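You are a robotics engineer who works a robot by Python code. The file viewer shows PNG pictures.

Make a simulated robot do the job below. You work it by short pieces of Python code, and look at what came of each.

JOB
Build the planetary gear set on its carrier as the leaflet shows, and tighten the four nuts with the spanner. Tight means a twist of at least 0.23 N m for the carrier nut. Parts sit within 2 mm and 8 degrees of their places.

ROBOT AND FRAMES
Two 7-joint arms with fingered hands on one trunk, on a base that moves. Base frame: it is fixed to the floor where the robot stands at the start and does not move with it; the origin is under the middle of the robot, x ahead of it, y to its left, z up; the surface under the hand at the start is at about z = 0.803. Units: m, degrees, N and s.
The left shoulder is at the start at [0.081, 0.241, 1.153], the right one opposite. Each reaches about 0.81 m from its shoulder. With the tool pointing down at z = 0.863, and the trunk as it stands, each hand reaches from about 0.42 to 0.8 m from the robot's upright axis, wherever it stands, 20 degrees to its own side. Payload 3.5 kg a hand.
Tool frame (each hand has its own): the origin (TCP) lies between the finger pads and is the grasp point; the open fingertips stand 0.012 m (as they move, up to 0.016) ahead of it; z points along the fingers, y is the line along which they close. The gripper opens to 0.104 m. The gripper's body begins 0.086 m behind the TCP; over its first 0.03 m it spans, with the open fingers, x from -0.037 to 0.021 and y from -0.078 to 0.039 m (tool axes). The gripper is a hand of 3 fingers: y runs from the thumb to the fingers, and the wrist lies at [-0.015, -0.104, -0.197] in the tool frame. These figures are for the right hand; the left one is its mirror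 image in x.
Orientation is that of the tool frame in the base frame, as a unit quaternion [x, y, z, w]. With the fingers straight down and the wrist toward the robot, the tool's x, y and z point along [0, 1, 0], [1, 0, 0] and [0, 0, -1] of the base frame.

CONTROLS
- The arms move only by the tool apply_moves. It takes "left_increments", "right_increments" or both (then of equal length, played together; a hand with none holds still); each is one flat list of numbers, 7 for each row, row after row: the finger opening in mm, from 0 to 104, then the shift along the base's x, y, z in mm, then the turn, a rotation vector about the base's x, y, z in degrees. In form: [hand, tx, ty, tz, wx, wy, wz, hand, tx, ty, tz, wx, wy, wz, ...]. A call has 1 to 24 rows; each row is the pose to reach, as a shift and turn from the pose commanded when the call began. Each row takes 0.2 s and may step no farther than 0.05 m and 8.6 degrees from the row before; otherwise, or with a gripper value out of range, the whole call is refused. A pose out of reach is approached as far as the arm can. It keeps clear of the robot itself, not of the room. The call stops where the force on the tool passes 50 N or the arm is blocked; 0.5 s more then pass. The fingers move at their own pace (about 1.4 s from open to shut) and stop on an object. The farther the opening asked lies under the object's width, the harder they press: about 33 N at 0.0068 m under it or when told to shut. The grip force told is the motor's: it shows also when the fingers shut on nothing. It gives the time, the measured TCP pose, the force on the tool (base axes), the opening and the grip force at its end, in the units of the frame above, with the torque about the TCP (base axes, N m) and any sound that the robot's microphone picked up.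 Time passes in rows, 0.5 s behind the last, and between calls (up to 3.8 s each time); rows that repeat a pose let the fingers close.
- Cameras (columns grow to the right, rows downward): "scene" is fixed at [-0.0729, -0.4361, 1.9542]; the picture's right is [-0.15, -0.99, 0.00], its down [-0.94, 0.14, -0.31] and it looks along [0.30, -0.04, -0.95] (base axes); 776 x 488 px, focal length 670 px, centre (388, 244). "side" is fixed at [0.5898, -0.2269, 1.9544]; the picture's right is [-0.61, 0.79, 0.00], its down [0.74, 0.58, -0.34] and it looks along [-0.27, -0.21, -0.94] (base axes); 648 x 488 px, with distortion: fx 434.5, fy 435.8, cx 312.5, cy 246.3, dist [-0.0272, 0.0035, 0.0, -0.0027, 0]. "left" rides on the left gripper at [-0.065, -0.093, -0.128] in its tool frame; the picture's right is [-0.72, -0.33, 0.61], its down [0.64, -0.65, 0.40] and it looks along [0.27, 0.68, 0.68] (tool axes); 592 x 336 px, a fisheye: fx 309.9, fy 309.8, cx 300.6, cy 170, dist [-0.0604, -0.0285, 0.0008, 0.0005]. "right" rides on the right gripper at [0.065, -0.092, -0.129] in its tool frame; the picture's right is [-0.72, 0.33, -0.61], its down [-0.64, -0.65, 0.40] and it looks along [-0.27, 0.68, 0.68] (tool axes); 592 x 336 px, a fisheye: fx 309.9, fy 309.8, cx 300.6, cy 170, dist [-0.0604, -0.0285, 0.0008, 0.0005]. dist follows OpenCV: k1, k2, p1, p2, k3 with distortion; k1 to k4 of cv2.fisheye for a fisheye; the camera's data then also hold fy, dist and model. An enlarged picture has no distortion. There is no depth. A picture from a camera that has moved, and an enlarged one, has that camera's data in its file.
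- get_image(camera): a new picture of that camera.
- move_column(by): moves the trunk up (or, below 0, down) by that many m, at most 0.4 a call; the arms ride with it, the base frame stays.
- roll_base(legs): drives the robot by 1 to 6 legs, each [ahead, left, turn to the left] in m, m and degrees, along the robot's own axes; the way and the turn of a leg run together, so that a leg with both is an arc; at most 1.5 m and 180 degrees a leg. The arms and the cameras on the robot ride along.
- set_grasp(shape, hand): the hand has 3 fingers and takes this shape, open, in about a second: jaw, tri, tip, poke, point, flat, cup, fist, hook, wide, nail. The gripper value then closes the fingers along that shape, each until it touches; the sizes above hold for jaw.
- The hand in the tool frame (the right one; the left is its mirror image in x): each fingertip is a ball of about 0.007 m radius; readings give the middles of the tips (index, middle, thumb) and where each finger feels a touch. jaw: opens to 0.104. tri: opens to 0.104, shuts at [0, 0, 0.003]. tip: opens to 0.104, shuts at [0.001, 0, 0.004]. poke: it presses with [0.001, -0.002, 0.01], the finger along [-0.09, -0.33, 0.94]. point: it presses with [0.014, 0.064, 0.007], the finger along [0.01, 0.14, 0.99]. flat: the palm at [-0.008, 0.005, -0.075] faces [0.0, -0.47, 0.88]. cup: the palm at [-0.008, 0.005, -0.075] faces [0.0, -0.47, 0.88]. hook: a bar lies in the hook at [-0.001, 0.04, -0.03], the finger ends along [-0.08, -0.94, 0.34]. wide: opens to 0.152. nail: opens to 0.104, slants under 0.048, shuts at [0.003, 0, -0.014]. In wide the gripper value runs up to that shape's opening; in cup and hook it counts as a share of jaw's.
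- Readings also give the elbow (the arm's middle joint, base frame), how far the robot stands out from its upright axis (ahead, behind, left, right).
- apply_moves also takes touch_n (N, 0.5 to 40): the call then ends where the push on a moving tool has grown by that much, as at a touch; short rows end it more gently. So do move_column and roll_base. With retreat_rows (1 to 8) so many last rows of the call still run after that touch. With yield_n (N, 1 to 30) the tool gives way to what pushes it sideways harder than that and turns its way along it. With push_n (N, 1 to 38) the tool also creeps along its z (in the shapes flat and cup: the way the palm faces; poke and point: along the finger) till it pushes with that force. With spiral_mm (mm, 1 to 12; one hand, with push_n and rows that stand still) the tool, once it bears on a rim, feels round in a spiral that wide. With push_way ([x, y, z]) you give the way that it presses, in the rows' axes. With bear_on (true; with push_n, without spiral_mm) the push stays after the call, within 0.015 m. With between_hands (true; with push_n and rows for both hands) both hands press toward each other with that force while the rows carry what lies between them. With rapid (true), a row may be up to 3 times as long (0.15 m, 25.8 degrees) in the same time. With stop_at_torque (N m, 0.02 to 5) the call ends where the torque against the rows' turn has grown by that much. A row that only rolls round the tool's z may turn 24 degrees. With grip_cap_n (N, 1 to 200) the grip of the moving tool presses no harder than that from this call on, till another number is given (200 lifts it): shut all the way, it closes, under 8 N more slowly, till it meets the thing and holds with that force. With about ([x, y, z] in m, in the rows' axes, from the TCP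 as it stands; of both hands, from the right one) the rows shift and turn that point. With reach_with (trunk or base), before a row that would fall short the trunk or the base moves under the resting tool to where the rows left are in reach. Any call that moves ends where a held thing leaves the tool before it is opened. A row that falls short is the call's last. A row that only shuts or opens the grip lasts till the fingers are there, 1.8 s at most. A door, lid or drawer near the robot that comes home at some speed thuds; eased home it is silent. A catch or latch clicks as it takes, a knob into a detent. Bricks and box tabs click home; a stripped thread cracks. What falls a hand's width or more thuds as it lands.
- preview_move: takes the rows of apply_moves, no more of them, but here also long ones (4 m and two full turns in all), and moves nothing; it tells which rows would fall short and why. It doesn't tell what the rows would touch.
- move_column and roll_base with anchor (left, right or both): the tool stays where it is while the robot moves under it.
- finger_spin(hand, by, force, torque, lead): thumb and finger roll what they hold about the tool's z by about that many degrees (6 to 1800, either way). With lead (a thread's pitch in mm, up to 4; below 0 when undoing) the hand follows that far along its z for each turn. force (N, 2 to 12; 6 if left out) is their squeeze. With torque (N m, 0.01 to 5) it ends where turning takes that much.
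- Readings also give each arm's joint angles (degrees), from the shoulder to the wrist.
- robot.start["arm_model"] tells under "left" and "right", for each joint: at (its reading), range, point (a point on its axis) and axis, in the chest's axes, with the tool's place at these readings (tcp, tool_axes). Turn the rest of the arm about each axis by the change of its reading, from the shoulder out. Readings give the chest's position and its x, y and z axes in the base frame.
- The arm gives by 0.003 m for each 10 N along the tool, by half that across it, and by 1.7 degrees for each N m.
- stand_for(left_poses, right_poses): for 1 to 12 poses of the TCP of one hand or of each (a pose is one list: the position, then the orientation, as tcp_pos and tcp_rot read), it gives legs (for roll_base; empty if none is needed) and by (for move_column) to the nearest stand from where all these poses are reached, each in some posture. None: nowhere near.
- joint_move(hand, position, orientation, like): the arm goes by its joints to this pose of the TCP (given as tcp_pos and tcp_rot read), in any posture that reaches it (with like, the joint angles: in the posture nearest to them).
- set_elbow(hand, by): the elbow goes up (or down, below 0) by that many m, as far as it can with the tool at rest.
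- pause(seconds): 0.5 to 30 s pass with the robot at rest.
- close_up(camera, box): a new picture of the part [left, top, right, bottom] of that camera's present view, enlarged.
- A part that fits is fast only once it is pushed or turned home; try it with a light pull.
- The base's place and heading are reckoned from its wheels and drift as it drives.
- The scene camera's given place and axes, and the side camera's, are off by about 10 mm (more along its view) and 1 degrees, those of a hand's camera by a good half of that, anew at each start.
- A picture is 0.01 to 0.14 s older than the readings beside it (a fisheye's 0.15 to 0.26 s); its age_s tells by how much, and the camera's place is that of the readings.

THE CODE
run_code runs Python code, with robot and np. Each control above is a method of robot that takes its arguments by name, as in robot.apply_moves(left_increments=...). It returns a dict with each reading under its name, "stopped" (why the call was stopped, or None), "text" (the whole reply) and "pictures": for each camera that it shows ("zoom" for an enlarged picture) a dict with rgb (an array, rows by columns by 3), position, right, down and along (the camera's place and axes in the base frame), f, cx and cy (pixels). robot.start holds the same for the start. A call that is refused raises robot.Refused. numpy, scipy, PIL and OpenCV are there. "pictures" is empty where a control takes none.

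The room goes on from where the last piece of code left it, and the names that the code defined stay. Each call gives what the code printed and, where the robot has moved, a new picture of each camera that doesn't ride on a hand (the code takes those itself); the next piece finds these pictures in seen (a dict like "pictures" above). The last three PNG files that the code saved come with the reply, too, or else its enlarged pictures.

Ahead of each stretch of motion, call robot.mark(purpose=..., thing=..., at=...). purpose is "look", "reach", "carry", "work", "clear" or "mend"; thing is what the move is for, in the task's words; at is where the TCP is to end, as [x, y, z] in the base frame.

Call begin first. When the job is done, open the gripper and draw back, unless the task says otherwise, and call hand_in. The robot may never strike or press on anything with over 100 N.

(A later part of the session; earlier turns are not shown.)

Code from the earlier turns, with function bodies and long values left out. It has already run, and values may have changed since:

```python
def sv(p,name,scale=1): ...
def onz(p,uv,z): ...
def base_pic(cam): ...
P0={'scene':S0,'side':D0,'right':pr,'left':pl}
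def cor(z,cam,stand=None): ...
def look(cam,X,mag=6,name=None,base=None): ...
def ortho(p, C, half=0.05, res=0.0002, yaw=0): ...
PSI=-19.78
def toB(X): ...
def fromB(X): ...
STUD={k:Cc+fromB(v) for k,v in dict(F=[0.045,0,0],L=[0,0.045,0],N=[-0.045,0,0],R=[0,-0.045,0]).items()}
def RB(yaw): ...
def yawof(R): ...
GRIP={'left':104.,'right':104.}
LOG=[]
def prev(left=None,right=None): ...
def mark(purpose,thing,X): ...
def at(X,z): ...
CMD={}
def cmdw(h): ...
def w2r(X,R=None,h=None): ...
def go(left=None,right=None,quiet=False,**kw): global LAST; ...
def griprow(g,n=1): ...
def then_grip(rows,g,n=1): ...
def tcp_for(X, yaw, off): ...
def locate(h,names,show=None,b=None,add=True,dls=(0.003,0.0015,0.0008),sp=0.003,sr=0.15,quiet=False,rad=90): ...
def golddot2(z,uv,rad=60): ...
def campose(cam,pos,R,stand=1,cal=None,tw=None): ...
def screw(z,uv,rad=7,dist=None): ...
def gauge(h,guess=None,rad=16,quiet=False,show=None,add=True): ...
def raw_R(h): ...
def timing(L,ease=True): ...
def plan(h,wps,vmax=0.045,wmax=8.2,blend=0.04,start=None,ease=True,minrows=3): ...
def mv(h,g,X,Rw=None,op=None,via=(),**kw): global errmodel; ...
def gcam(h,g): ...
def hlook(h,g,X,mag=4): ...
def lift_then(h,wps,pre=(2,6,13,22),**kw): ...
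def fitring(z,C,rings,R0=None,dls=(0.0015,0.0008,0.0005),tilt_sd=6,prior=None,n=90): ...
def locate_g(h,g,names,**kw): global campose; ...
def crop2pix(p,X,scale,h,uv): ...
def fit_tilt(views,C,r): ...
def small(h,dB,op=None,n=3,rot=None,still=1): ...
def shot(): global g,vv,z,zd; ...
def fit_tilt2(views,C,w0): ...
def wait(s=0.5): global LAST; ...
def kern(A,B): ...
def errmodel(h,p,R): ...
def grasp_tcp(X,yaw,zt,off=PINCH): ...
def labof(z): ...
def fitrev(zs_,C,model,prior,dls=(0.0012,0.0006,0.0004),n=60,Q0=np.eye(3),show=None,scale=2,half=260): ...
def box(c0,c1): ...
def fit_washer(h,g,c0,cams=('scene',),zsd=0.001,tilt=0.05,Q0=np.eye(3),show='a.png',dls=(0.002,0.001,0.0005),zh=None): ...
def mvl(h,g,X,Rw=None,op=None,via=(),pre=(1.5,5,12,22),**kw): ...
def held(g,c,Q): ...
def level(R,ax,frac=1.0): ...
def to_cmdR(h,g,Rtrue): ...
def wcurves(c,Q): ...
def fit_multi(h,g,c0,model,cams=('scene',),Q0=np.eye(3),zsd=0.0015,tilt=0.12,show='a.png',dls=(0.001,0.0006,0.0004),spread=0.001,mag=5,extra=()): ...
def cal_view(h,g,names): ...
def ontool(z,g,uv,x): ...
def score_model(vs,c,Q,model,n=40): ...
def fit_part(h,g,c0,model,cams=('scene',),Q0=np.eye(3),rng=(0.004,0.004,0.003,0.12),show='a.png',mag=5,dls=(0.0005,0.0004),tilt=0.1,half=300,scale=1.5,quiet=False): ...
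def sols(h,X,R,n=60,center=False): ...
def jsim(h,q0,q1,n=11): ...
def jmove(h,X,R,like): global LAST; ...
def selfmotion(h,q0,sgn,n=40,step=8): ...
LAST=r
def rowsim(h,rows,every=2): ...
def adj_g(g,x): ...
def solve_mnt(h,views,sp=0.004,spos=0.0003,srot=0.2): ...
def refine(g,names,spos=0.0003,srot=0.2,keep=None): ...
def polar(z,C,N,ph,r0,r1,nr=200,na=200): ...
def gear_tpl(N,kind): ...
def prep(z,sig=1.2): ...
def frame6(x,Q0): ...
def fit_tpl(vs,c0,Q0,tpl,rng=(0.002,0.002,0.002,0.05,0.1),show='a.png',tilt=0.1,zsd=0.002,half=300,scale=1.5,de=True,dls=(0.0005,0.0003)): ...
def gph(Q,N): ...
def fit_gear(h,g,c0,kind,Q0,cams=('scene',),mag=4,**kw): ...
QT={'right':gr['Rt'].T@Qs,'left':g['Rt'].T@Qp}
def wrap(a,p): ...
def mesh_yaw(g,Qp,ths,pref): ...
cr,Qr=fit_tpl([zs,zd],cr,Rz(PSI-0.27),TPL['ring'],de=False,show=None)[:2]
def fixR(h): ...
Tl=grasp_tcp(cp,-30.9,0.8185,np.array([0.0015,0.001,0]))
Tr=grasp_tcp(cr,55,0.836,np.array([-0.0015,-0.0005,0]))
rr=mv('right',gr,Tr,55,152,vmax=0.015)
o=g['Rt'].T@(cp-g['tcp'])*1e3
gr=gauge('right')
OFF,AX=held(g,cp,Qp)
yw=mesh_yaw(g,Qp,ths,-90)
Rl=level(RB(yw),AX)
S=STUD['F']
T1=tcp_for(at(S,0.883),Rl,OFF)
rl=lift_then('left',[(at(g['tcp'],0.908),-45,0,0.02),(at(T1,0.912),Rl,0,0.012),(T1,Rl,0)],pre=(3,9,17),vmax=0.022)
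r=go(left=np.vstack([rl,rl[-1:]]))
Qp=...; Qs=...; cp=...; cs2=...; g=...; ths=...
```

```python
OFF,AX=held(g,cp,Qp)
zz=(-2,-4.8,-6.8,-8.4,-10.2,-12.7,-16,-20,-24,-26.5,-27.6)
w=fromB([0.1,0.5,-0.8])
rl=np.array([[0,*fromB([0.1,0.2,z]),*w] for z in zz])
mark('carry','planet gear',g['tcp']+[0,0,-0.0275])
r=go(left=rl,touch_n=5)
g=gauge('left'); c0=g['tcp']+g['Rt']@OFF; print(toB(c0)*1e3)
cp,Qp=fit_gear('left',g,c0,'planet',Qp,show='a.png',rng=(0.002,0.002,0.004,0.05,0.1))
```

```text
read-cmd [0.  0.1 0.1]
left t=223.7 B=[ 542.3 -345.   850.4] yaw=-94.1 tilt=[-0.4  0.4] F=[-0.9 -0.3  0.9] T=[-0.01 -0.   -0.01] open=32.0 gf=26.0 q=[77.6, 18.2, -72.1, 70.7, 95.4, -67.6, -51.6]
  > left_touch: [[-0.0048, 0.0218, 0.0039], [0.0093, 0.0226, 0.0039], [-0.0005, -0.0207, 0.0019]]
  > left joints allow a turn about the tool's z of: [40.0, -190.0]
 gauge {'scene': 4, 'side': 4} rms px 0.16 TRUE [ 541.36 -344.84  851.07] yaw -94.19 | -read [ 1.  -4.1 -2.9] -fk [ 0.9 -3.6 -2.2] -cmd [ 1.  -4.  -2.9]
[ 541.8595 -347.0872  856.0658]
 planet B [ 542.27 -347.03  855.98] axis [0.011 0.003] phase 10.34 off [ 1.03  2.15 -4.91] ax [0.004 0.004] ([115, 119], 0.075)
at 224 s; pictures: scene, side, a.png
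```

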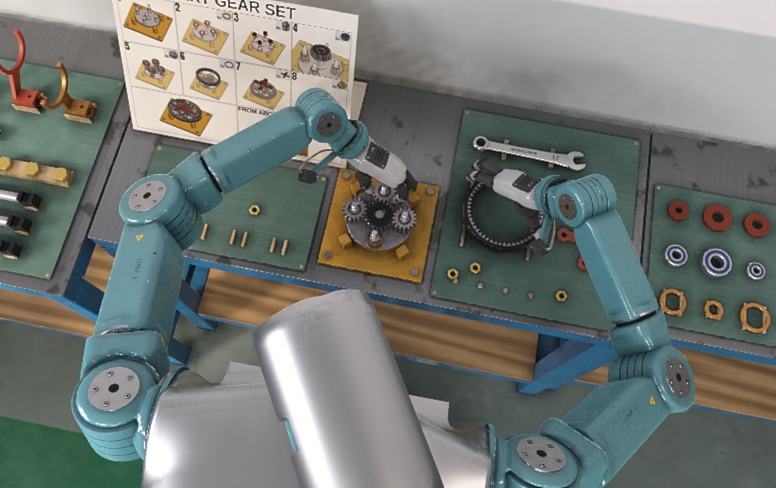

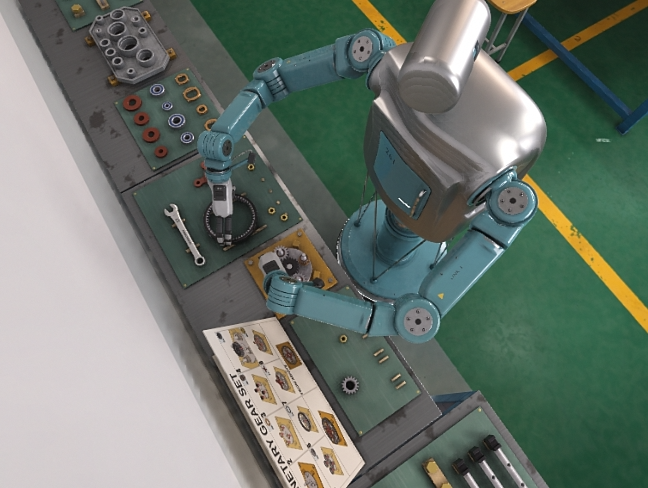

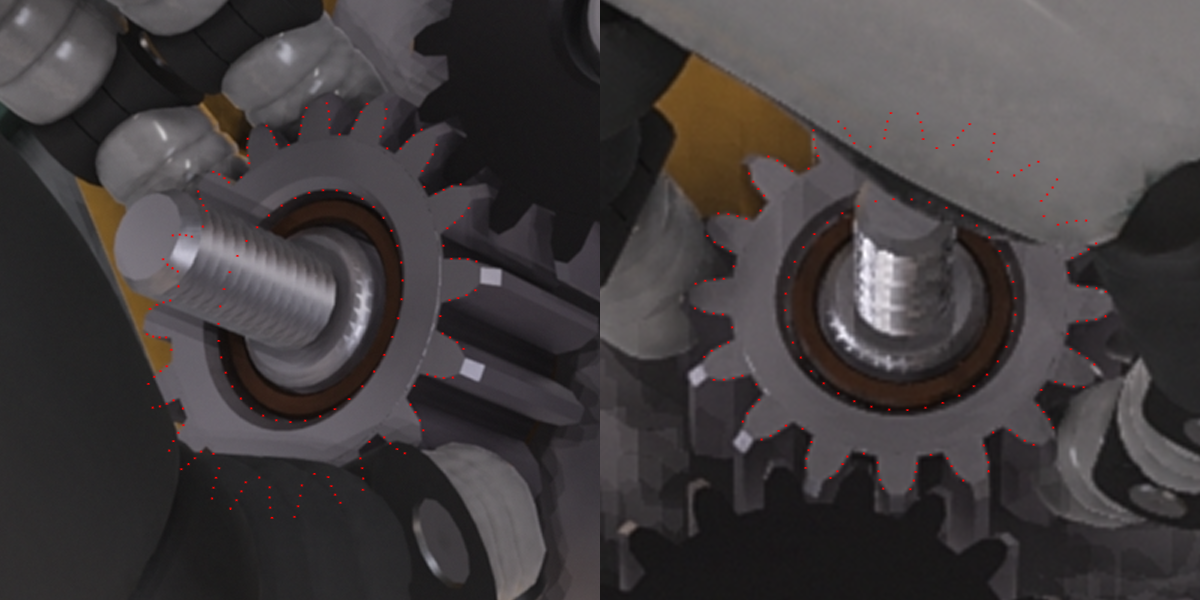

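```python
mark('clear','planet gear',at(g['tcp'],0.905))
r=go(left=griprow(53,3),quiet=True)
p0=g['tcp']; cp=fromB([0.52664,-0.0115,0.823]); Tl=grasp_tcp(cp,-74.65,0.8185,np.array([0.0012,0.001,0]))
rl=lift_then('left',[(at(p0,0.912),None,53,0.012),(at(Tl,0.875),-74.65,61,0.02),(Tl,-74.65,60)],pre=(10,30),vmax=0.04)
prev(left=rl); mark('reach','planet gear',Tl)
r=go(left=np.vstack([rl,rl[-1:]]))
g=gauge('left'); cp,Qp=fit_gear('left',g,cp,'planet',4.1,show='a.png',rng=(0.002,0.002,0.001,0.01,0.05),tilt=0.01); o=g['Rt'].T@(cp-g['tcp'])*1e3
```

```text
15 rows: every row is in reach
left fingertips at the last pose, as now bent (base frame): [[0.48, -0.215, 0.818], [0.497, -0.216, 0.818], [0.492, -0.147, 0.819]]
  read-cmd [-0.   0.7 -0.2]
left t=228.5 B=[525.2 -10.2 818.3] yaw=-74.8 tilt=[0.1 0. ] F=[ 0.1 -0.4 -0.4] T=[-0.03 -0.    0.03] open=60.6 gf=0.0 q=[64.8, 58.0, -61.3, 73.5, 108.7, -69.0, -72.6]
  > left joints allow a turn about the tool's z of: [110.0, -220.0]
 gauge {'scene': 4, 'side': 4} rms px 0.24 TRUE [523.49 -10.63 818.94] yaw -74.81 | -read [ 0.8 -5.3 -3.2] -fk [ 0.9 -5.1 -1.7] -cmd [ 0.8 -4.6 -3.4]
 planet B [526.37 -10.86 821.63] axis [ 0.003 -0.002] phase 3.98 off [ 2.72  0.97 -2.7 ] ax [0.002 0.001] ([170, 35], 0.051)
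at 229 s; pictures: scene, side, a.png
```

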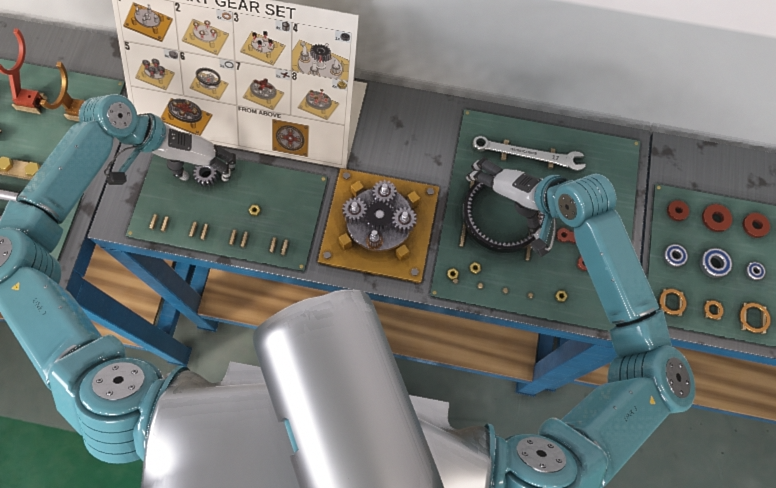

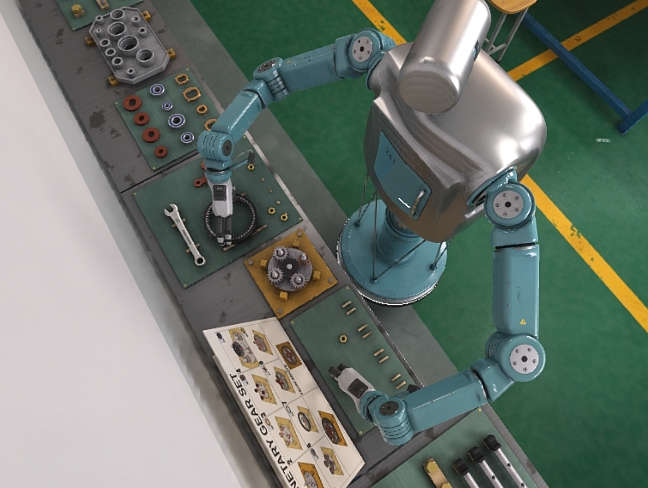

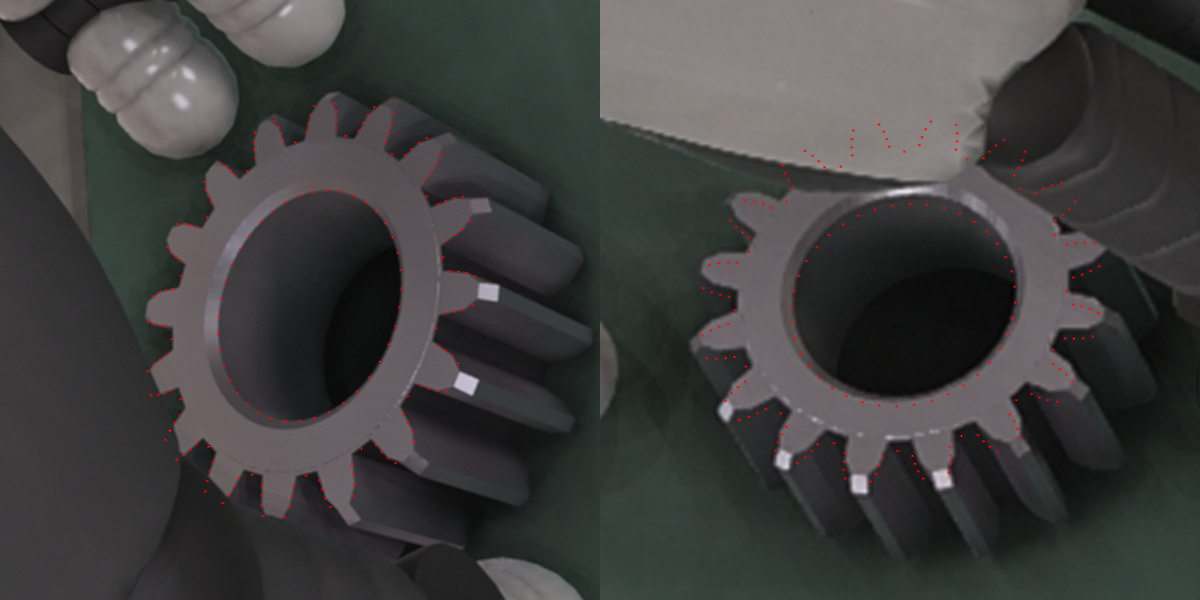

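```python
dl=g['Rt']@np.array([1.7,0.3,0.8])
r=go(left=np.array([[54,*dl,0,0,0]]+[[0,*dl,0,0,0]]*3),grip_cap_n=25); print(r['left_fingertips'])
g=gauge('left'); cp,Qp=fit_gear('left',g,at(cp,0.823),'planet',Qp,show='a.png',rng=(0.003,0.003,0.002,0.05,0.15))
cs2,Qs=fit_gear(None,None,cs2,'sun',Qs,cams=('scene','side'),show=None,rng=(0.001,0.001,0.001,0.01,0.06),tilt=0.01); ths=gph(Qs,20)
```

```text
read-cmd [-1.6  0.6 -1.1]
left t=230.4 B=[525.2 -10.2 816.7] yaw=-74.8 tilt=[0.1 0. ] F=[ 0.7 -0.3  0.5] T=[0.01 0.   0.  ] open=32.8 gf=25.2 q=[64.9, 57.8, -61.3, 73.2, 108.7, -69.1, -72.8]
  > left_touch: [[-0.0077, 0.0213, 0.0047], [0.0095, 0.02, 0.0034], [0.0003, -0.0204, 0.0024]]
  > left joints allow a turn about the tool's z of: [100.0, -220.0]
[[-0.0082, 0.0233, 0.0038], [0.0119, 0.0227, 0.0029], [0.0001, -0.0254, 0.0034]]
 gauge {'scene': 4, 'side': 4} rms px 0.19 TRUE [524.72 -10.5  818.05] yaw -74.83 | -read [ 1.9 -5.2 -2.4] -fk [ 1.  -4.8 -2.5] -cmd [ 0.3 -4.6 -3.5]
 planet B [525.7  -11.97 823.93] axis [ 0.002 -0.003] phase 6.74 off [ 0.56  1.67 -5.88] ax [0.001 0.002] ([144, 127], 0.101)
 sun B [ 497.65 -347.16  856.33] axis [ 0.013 -0.002] phase 0.75 ([135, 140], 0.143)
at 230 s; pictures: scene, side, a.png
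```

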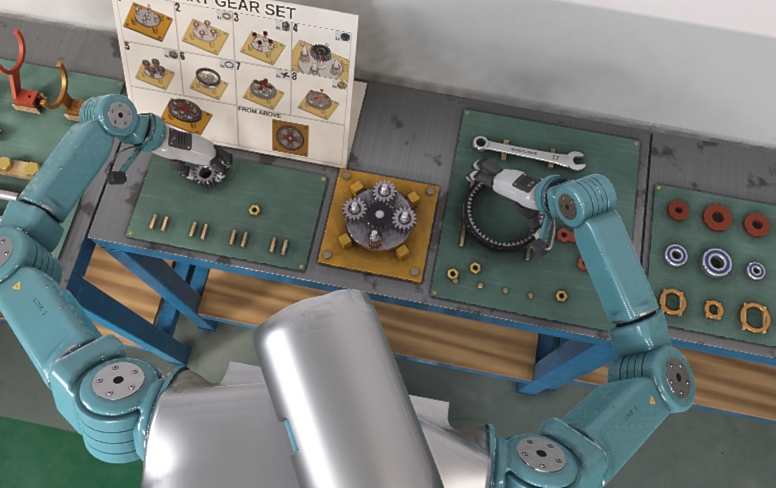

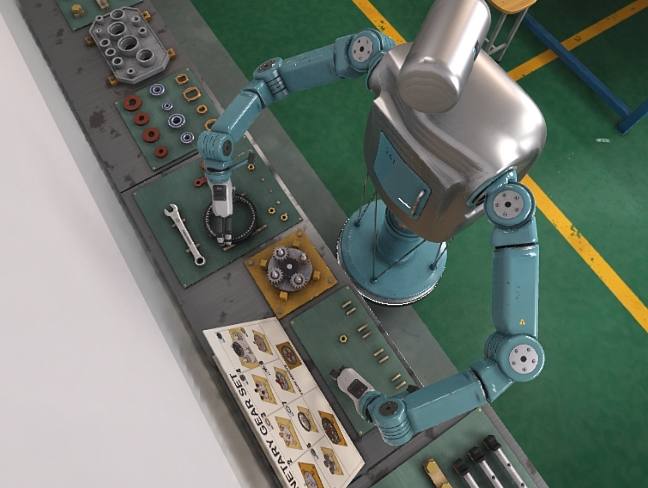

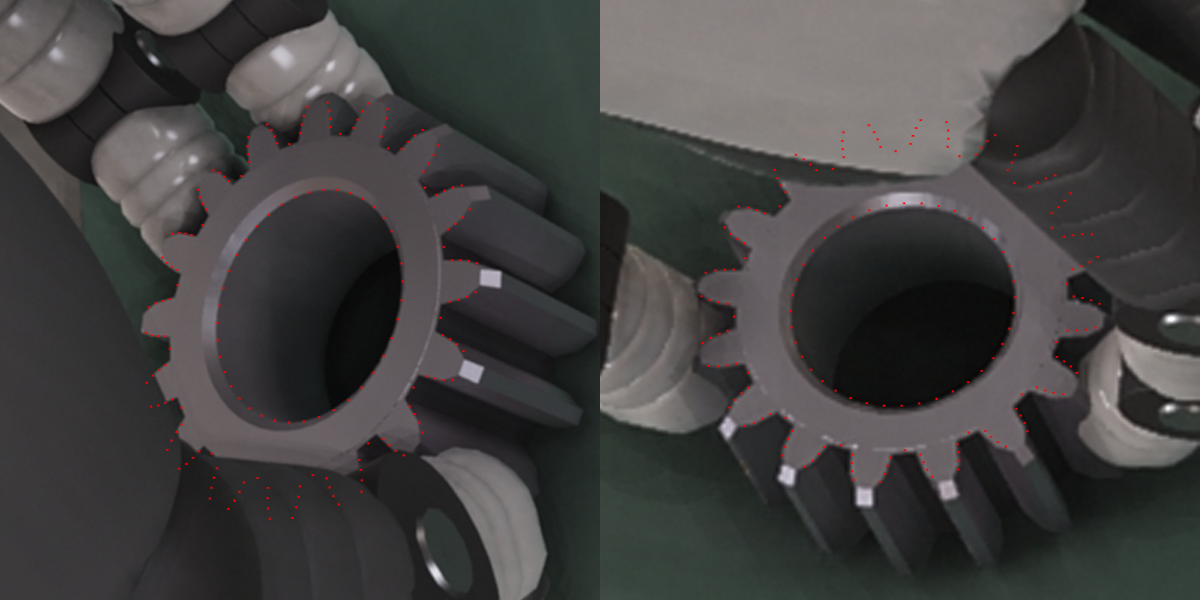

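```python
OFF,AX=held(g,cp,Qp); OFF[2]=-0.0052; QT['left']=g['Rt'].T@Qp
yw=mesh_yaw(g,Qp,ths,-90); print(yw)
Rl=level(RB(yw),AX); S=STUD['N']; T1=tcp_for(at(S,0.883),Rl,OFF)
rl=lift_then('left',[(at(g['tcp'],0.86),None,0,0.03),(at(T1,0.908)+fromB([0.01,0.09,0]),Rl,0,0.04),(at(T1,0.912),Rl,0,0.012),(T1,Rl,0)],pre=(1.5,5,11,19),vmax=0.03)
prev(left=rl); mark('carry','planet gear',T1)
r=go(left=np.vstack([rl,rl[-1:]]))
if not r['stopped']:
    g=gauge('left'); c0=g['tcp']+g['Rt']@OFF; print(toB(c0)*1e3)
    cp,Qp=fit_gear('left',g,c0,'planet',g['Rt']@QT['left'],show='a.png',rng=(0.003,0.003,0.003,0.05,0.15))
    cs2,Qs=fit_gear('left',g,cs2,'sun',Qs,show='b.png',rng=(0.001,0.001,0.001,0.01,0.06),mag=3.5,tilt=0.01); ths=gph(Qs,20)
```

```text
-93.75471810196623
20 rows: every row is in reach
left fingertips at the last pose, as now bent (base frame): [[0.291, -0.491, 0.877], [0.309, -0.499, 0.878], [0.317, -0.45, 0.878]]
  (resync)
  read-cmd [ 25.4 154.5  20.3]
left t=233.5 B=[ 477.8 -191.7  898. ] yaw=-88.7 tilt=[-0.3 -0.3] F=[-0.2  0.2 -0.2] T=[ 0.    0.   -0.01] open=10.5 gf=25.1 q=[74.3, 50.1, -65.4, 101.3, 100.9, -70.2, -46.1]
  > left joints allow a turn about the tool's z of: [140.0, -180.0]
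  > stopped in row 14 (left hand): the held thing left the tool; the commanded pose is now the measured one
  STOPPED stopped in row 14 (left hand): the held thing left the tool; the commanded pose is now the measured one
at 234 s; pictures: scene, side
```

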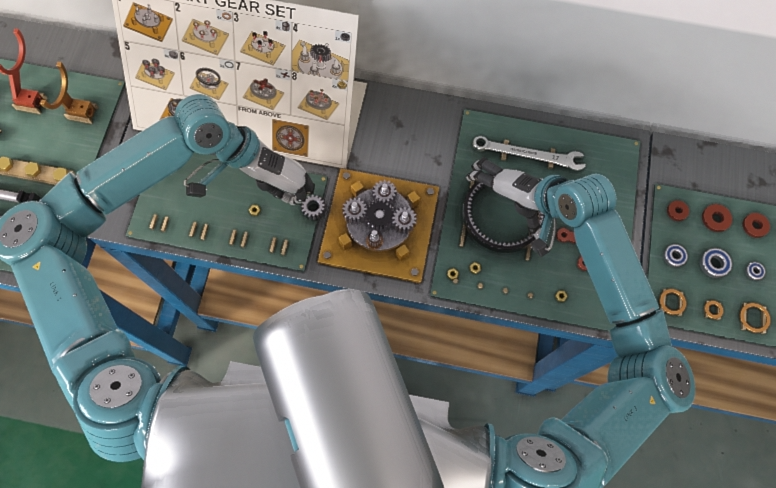

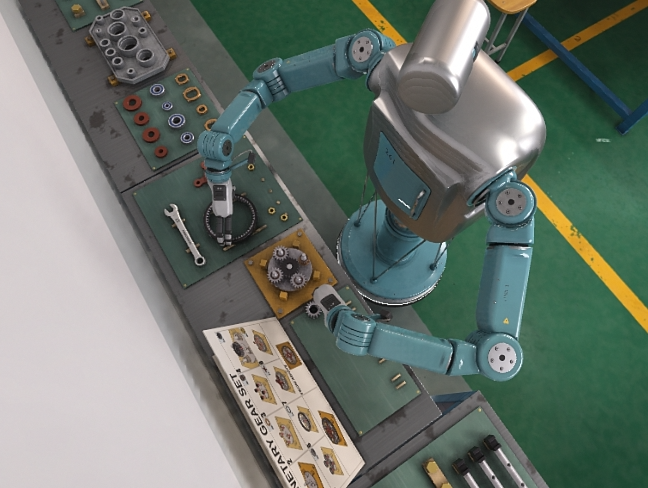

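```python
print(LAST['text']); g=gauge('left'); fixR('left')
X=onz(cor(P0['scene'],'scene'),(313,205),0.823); print(toB(X))
cp,Qp=fit_gear(None,None,X,'planet',0,cams=('scene',),show=None,rng=(0.005,0.005,0.0005,0.05,0.2),zsd=0.0003)
cp,Qp=fit_gear('left',g,cp,'planet',Qp,cams=('scene',),show='a.png',rng=(0.002,0.002,0.002,0.05,0.05),mag=4)
C=fromB([0.50,-0.22,0.815]); sv(ortho(look('scene',C,4),C,0.09,0.0002,PSI),'b.png')
sv(base_pic('left'),'c.png',2)
```

```text
clock: 233.5
left_tcp_pos: [0.3843, -0.337, 0.9016]
left_tcp_rot: [0.987, -0.161, 0.002, 0.003]
left_wrist_force: [-0.1, 0.2, -0.2]
left_ft_torque: [0.0, 0.0, -0.01]
left_opening: 0.0105
left_finger_force: 25.1
left_shape: jaw
left_fingertips: [[-0.0059, 0.0076, 0.002], [0.0112, 0.0062, 0.0004], [-0.0006, -0.0001, -0.0021]]
left_joint angles: [74.3, 50.1, -65.4, 101.3, 100.9, -70.2, -46.1]
left_elbow: [0.2924, -0.0023, 1.0691]
right_tcp_pos: [0.3361, -0.7144, 0.84]
right_tcp_rot: [0.46, 0.888, 0.0, 0.001]
right_wrist_force: [-0.8, 0.7, 0.0]
right_ft_torque: [-0.03, -0.01, 0.0]
right_opening: 0.1518
right_finger_force: 0.0
right_shape: wide
right_fingertips: [[0.0068, 0.0818, -0.0147], [-0.011, 0.0835, -0.0136], [-0.0007, -0.0827, -0.0149]]
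right_joint angles: [52.5, 42.0, -41.4, 93.3, 70.3, -67.8, -22.5]
right_elbow: [-0.0122, -0.8307, 0.9945]
left joints allow a turn about the tool's z of: [140.0, -180.0]
trunk travel left (down, up): [-0.249, 0.505]
robot x, y, heading: [-0.124, -0.3382, -18.8]
stands out: [0.624, 0.24, 0.529, 0.506]
chest position: [-0.0599, -0.3632, 1.1547]
chest axes: [[0.9327, -0.3172, -0.1717], [0.322, 0.9467, 0.0], [0.1625, -0.0553, 0.9852]]
stopped in row 14 (left hand): the held thing left the tool; the commanded pose is now the measured one
 gauge {'scene': 4, 'side': 4} rms px 0.2 TRUE [ 478.73 -192.13  897.95] yaw -88.83 | -read [ 3.1 -5.1 -3.6] -fk [ 1.5 -4.3 -3. ] -cmd [ 2.3 -4.7 -3.3]
[ 0.5026 -0.2223  0.823 ]
 planet B [ 501.32 -222.45  822.95] axis [ 0.002 -0.009] phase -6.25 ([174], 0.07)
 planet B [ 501.58 -222.42  822.67] axis [-0.004 -0.006] phase -6.41 off [21.95 30.4  75.5 ] ax [-0.001  0.011] ([158, 171], 0.114)
at 234 s; pictures: a.png, b.png, c.png
```

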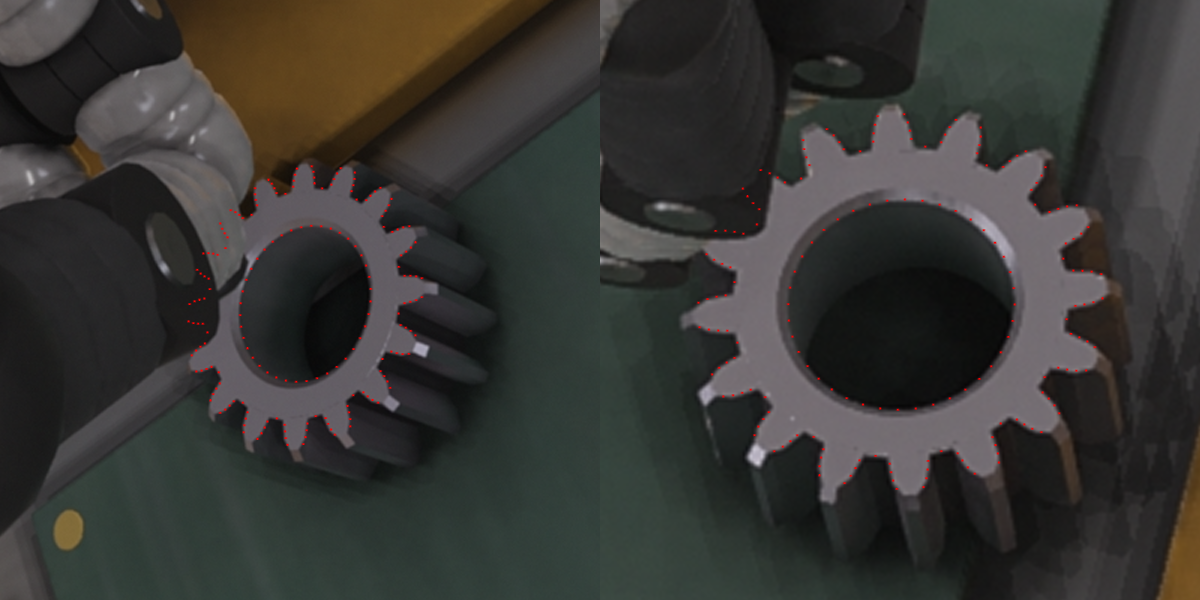

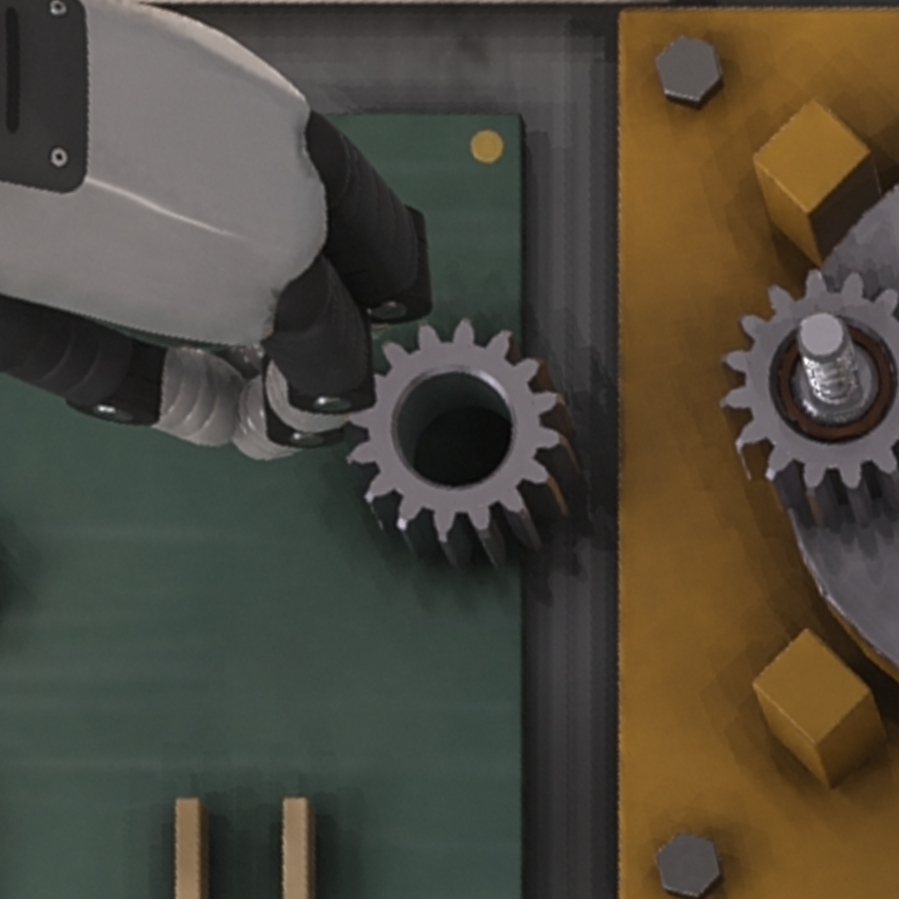

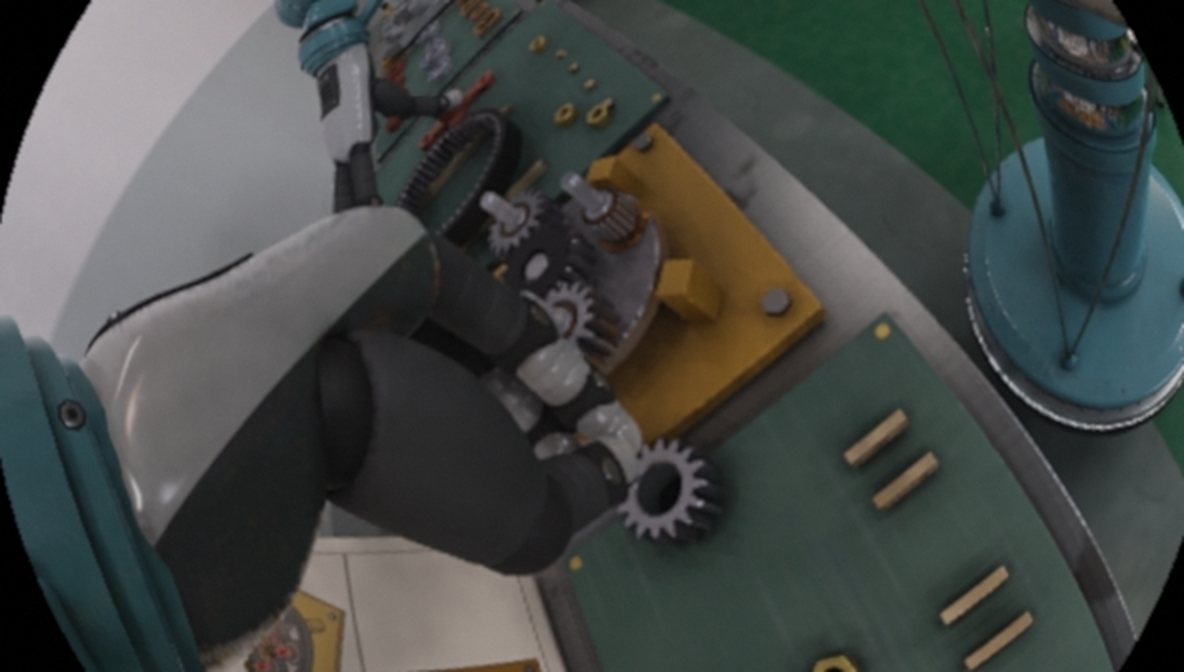

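```python
import inspect
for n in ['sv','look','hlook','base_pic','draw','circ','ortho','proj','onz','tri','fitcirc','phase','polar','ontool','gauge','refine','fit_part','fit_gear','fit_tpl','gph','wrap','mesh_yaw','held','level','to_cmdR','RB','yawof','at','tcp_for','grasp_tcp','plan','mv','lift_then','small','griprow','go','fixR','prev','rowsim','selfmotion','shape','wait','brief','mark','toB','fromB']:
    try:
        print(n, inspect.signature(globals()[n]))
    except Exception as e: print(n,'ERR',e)
print(GRIP, CMD)
print(toB(cp), gph(Qp,16), toB(g['tcp']), yawof(g['Rt']))
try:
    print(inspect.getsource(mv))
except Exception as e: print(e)
```

```text
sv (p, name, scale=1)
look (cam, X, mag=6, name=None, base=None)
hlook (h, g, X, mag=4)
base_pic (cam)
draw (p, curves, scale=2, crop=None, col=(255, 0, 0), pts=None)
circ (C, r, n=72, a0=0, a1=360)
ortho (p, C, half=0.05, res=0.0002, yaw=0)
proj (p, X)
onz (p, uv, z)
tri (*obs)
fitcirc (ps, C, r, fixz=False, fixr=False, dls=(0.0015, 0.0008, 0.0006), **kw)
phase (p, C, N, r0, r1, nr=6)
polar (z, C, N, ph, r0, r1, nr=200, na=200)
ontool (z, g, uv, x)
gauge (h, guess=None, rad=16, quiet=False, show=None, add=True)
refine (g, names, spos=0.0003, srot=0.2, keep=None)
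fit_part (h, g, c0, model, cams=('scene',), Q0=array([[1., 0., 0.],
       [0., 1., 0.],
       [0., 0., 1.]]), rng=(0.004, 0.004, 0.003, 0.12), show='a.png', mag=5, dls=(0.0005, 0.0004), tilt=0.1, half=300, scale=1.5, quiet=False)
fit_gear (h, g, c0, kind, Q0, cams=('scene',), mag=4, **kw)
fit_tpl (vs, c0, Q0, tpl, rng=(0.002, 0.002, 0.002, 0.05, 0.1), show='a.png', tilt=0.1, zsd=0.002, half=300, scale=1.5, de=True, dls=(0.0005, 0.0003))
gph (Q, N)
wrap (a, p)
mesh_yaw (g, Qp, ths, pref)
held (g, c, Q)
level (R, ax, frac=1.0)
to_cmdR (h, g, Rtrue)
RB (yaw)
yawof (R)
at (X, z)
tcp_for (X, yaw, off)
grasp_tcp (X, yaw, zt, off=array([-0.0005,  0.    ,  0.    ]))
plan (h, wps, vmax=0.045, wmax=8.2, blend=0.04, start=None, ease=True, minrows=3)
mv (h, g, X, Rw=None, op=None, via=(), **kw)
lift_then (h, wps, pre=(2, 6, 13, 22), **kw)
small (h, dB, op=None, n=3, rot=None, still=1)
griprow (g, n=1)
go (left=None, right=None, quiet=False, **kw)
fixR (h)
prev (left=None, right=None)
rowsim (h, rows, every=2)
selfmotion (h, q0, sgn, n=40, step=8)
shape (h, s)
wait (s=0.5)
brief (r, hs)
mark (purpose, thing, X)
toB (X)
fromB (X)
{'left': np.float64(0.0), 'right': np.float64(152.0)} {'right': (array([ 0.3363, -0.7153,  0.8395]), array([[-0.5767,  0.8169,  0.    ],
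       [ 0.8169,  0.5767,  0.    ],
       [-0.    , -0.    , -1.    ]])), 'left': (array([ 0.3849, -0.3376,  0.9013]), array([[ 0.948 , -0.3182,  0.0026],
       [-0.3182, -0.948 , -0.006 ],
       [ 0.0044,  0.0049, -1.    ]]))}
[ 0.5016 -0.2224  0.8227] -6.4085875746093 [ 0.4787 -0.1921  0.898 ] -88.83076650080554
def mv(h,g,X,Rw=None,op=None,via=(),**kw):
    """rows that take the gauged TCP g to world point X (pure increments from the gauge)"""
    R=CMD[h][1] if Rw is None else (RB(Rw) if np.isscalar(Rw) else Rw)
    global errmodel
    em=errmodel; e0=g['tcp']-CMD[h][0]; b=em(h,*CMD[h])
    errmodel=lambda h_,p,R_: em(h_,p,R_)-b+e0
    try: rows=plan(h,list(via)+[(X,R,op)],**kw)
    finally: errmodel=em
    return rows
at 234 s; pictures: none, as the robot has not moved
```

```python
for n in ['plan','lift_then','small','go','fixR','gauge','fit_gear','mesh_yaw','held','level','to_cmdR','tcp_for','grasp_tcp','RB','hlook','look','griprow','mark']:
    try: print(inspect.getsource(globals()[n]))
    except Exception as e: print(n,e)
p=robot.get_image(camera='scene')['pictures']['scene']; sv(p,'a.png',2)
p=robot.get_image(camera='left')['pictures']['left']; sv(p,'b.png',2)
```

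```text
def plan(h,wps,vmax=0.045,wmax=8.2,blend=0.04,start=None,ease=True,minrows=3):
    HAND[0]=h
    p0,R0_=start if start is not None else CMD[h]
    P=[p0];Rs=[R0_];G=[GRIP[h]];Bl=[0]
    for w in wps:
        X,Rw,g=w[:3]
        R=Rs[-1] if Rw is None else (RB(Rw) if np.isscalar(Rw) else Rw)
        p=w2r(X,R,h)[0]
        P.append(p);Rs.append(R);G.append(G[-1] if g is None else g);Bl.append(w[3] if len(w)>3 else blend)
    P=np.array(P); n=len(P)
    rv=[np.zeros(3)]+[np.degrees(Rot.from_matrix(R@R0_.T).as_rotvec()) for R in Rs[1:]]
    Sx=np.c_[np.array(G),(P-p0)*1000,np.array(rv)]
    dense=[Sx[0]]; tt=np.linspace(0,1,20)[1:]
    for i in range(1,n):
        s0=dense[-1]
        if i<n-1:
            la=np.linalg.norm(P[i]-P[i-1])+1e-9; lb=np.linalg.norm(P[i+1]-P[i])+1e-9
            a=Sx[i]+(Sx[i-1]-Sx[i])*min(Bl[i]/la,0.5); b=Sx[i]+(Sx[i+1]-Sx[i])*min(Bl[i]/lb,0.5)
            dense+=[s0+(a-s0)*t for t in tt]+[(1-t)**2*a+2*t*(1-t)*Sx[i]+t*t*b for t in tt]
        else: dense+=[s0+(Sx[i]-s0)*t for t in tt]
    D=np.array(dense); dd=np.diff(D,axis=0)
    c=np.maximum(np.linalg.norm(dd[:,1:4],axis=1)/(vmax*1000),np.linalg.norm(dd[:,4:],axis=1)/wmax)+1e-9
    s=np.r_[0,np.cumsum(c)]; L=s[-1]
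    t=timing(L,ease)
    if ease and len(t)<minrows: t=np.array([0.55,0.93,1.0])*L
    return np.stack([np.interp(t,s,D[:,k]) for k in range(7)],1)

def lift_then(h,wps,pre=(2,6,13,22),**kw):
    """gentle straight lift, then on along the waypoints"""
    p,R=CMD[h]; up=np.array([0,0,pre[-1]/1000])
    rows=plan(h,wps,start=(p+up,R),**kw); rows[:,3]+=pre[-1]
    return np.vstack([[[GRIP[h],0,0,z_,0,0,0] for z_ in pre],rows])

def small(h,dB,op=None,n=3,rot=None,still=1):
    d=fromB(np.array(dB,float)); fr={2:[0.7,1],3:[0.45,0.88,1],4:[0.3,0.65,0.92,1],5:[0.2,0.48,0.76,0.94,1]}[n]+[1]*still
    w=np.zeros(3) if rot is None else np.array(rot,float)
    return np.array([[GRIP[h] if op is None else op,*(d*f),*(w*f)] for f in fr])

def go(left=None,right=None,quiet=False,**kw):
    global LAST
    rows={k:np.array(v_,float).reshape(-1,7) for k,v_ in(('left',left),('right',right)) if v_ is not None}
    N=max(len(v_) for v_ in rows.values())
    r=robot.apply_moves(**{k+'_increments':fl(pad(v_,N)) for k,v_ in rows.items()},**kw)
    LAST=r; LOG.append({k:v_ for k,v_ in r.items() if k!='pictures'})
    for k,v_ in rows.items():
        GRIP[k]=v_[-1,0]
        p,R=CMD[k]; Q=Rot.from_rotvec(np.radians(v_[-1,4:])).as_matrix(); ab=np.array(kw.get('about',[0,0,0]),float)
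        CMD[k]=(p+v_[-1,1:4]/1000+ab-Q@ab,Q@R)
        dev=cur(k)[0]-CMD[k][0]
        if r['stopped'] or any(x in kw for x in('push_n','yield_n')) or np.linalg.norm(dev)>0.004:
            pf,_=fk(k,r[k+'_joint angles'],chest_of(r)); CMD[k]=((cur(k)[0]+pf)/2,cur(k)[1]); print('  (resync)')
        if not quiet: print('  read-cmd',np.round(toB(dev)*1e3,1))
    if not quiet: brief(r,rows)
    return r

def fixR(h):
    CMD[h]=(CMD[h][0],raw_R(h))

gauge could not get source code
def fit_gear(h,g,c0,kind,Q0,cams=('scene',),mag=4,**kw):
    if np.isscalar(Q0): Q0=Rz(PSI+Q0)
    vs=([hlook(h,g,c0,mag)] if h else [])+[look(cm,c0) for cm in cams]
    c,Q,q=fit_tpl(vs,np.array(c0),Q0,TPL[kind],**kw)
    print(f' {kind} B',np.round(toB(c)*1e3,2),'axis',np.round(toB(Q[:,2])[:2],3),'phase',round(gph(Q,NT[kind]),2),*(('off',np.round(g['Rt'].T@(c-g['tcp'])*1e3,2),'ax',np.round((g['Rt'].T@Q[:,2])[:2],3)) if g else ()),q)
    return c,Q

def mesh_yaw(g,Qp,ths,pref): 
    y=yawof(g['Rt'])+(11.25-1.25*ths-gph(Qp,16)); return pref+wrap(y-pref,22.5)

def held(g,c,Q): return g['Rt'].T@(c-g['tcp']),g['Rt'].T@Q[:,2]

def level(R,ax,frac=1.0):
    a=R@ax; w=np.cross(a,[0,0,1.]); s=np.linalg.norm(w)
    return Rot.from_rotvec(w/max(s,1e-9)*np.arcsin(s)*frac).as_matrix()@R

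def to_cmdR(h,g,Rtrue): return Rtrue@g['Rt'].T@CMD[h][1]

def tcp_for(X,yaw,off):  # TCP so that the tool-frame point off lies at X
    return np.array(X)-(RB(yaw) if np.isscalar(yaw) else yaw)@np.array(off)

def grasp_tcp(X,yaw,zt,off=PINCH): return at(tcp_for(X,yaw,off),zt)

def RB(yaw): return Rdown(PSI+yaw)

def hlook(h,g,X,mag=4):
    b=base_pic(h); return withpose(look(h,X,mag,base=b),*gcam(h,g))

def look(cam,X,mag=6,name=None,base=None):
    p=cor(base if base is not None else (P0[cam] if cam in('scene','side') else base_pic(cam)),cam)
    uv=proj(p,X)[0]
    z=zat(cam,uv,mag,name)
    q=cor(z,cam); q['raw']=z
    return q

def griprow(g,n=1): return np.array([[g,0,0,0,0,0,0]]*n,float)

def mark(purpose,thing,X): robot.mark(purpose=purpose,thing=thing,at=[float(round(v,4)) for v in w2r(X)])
at 234 s; pictures: a.png, b.png
```

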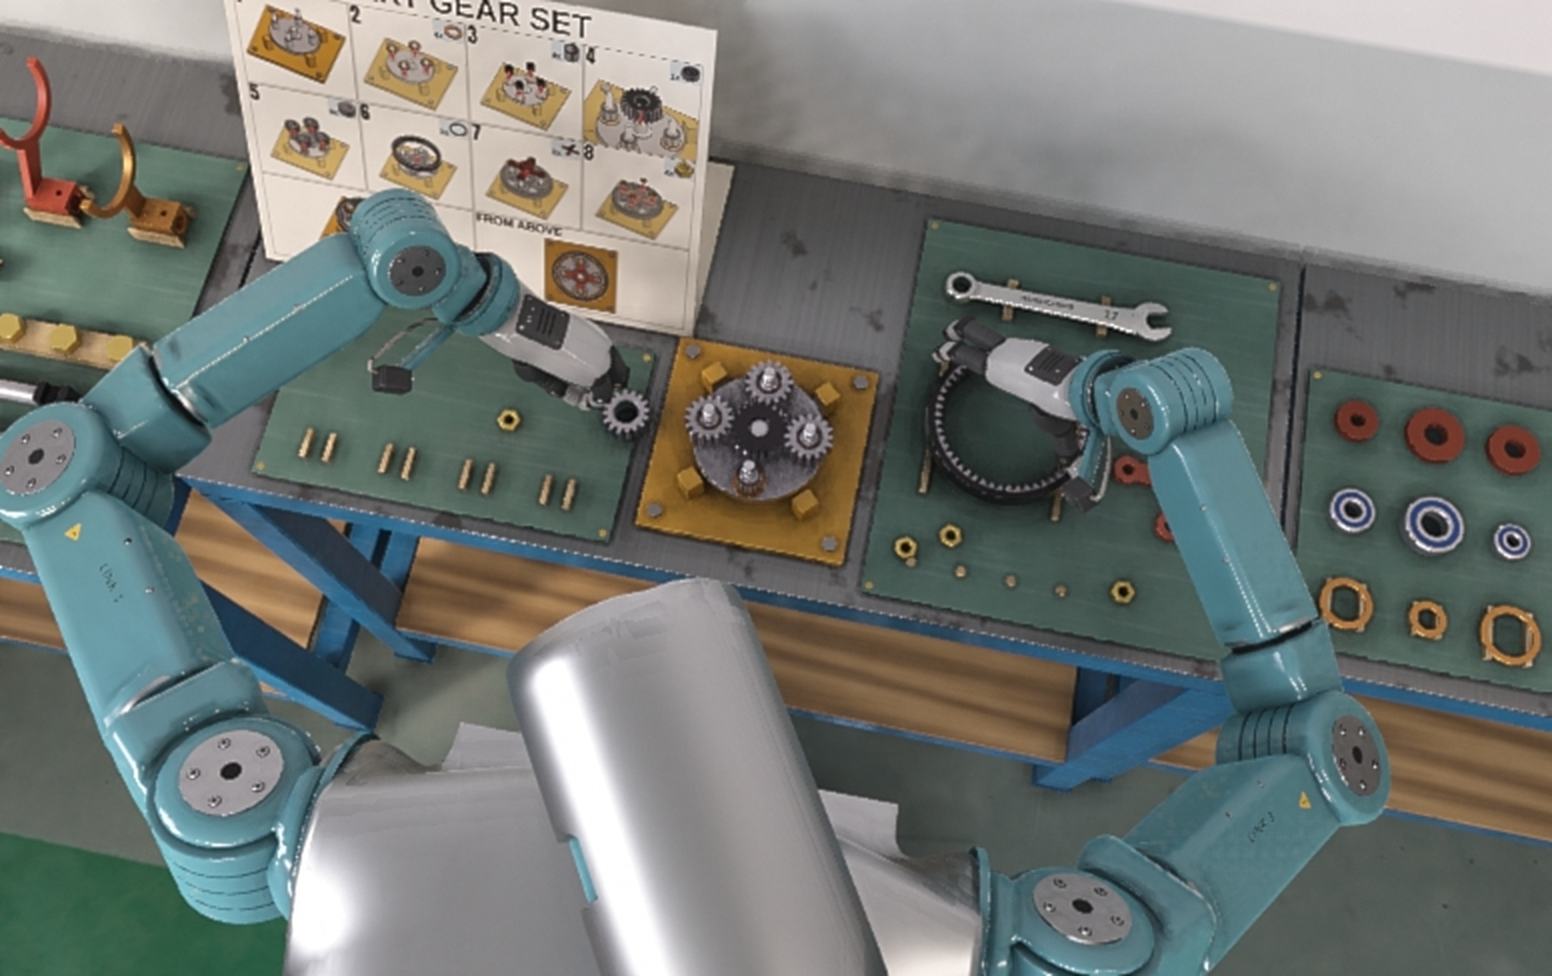

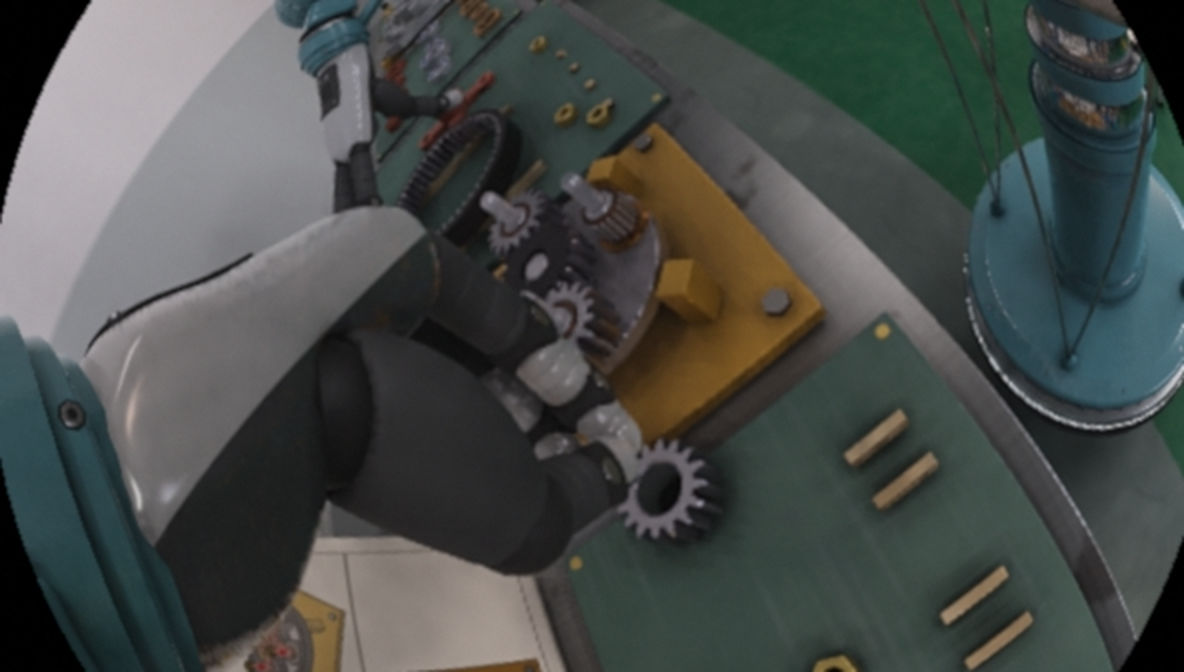

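```python
print(len(LOG)); print([k for k in LOG[-1].keys()])
for r in LOG[-22:]:
    t=r.get('time'); 
    try:
        print(round(r['time'],1), np.round(toB(np.array(r['left_tcp_pos']))*1e3,1), 'op',round(r['left_opening']*1e3,1),'gf',round(r['left_grip_force'],1), r['stopped'])
    except Exception as e: print(e, list(r.keys())[:30]); break
print(LOG[-1]['text'])
```

```text
100
['stopped', 'text', 'clock', 'left_tcp_pos', 'left_tcp_rot', 'left_wrist_force', 'left_ft_torque', 'left_opening', 'left_finger_force', 'left_shape', 'left_fingertips', 'left_joint angles', 'left_elbow', 'right_tcp_pos', 'right_tcp_rot', 'right_wrist_force', 'right_ft_torque', 'right_opening', 'right_finger_force', 'right_shape', 'right_fingertips', 'right_joint angles', 'right_elbow', "left joints allow a turn about the tool's z of", 'trunk travel left (down, up)', 'robot x, y, heading', 'stands out', 'chest position', 'chest axes', 'stopped in row 14 (left hand)']
'time' ['stopped', 'text', 'clock', 'left_tcp_pos', 'left_tcp_rot', 'left_wrist_force', 'left_ft_torque', 'left_opening', 'left_finger_force', 'left_shape', 'left_fingertips', 'left_touch', 'left_joint angles', 'left_elbow', 'right_tcp_pos', 'right_tcp_rot', 'right_wrist_force', 'right_ft_torque', 'right_opening', 'right_finger_force', 'right_shape', 'right_fingertips', 'right_joint angles', 'right_elbow', "right joints allow a turn about the tool's z of", 'trunk travel left (down, up)', 'robot x, y, heading', 'stands out', 'chest position', 'chest axes']
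clock: 233.5
left_tcp_pos: [0.3843, -0.337, 0.9016]
left_tcp_rot: [0.987, -0.161, 0.002, 0.003]
left_wrist_force: [-0.1, 0.2, -0.2]
left_ft_torque: [0.0, 0.0, -0.01]
left_opening: 0.0105
left_finger_force: 25.1
left_shape: jaw
left_fingertips: [[-0.0059, 0.0076, 0.002], [0.0112, 0.0062, 0.0004], [-0.0006, -0.0001, -0.0021]]
left_joint angles: [74.3, 50.1, -65.4, 101.3, 100.9, -70.2, -46.1]
left_elbow: [0.2924, -0.0023, 1.0691]
right_tcp_pos: [0.3361, -0.7144, 0.84]
right_tcp_rot: [0.46, 0.888, 0.0, 0.001]
right_wrist_force: [-0.8, 0.7, 0.0]
right_ft_torque: [-0.03, -0.01, 0.0]
right_opening: 0.1518
right_finger_force: 0.0
right_shape: wide
right_fingertips: [[0.0068, 0.0818, -0.0147], [-0.011, 0.0835, -0.0136], [-0.0007, -0.0827, -0.0149]]
right_joint angles: [52.5, 42.0, -41.4, 93.3, 70.3, -67.8, -22.5]
right_elbow: [-0.0122, -0.8307, 0.9945]
left joints allow a turn about the tool's z of: [140.0, -180.0]
trunk travel left (down, up): [-0.249, 0.505]
robot x, y, heading: [-0.124, -0.3382, -18.8]
stands out: [0.624, 0.24, 0.529, 0.506]
chest position: [-0.0599, -0.3632, 1.1547]
chest axes: [[0.9327, -0.3172, -0.1717], [0.322, 0.9467, 0.0], [0.1625, -0.0553, 0.9852]]
stopped in row 14 (left hand): the held thing left the tool; the commanded pose is now the measured one
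at 234 s; pictures: none, as the robot has not moved
```

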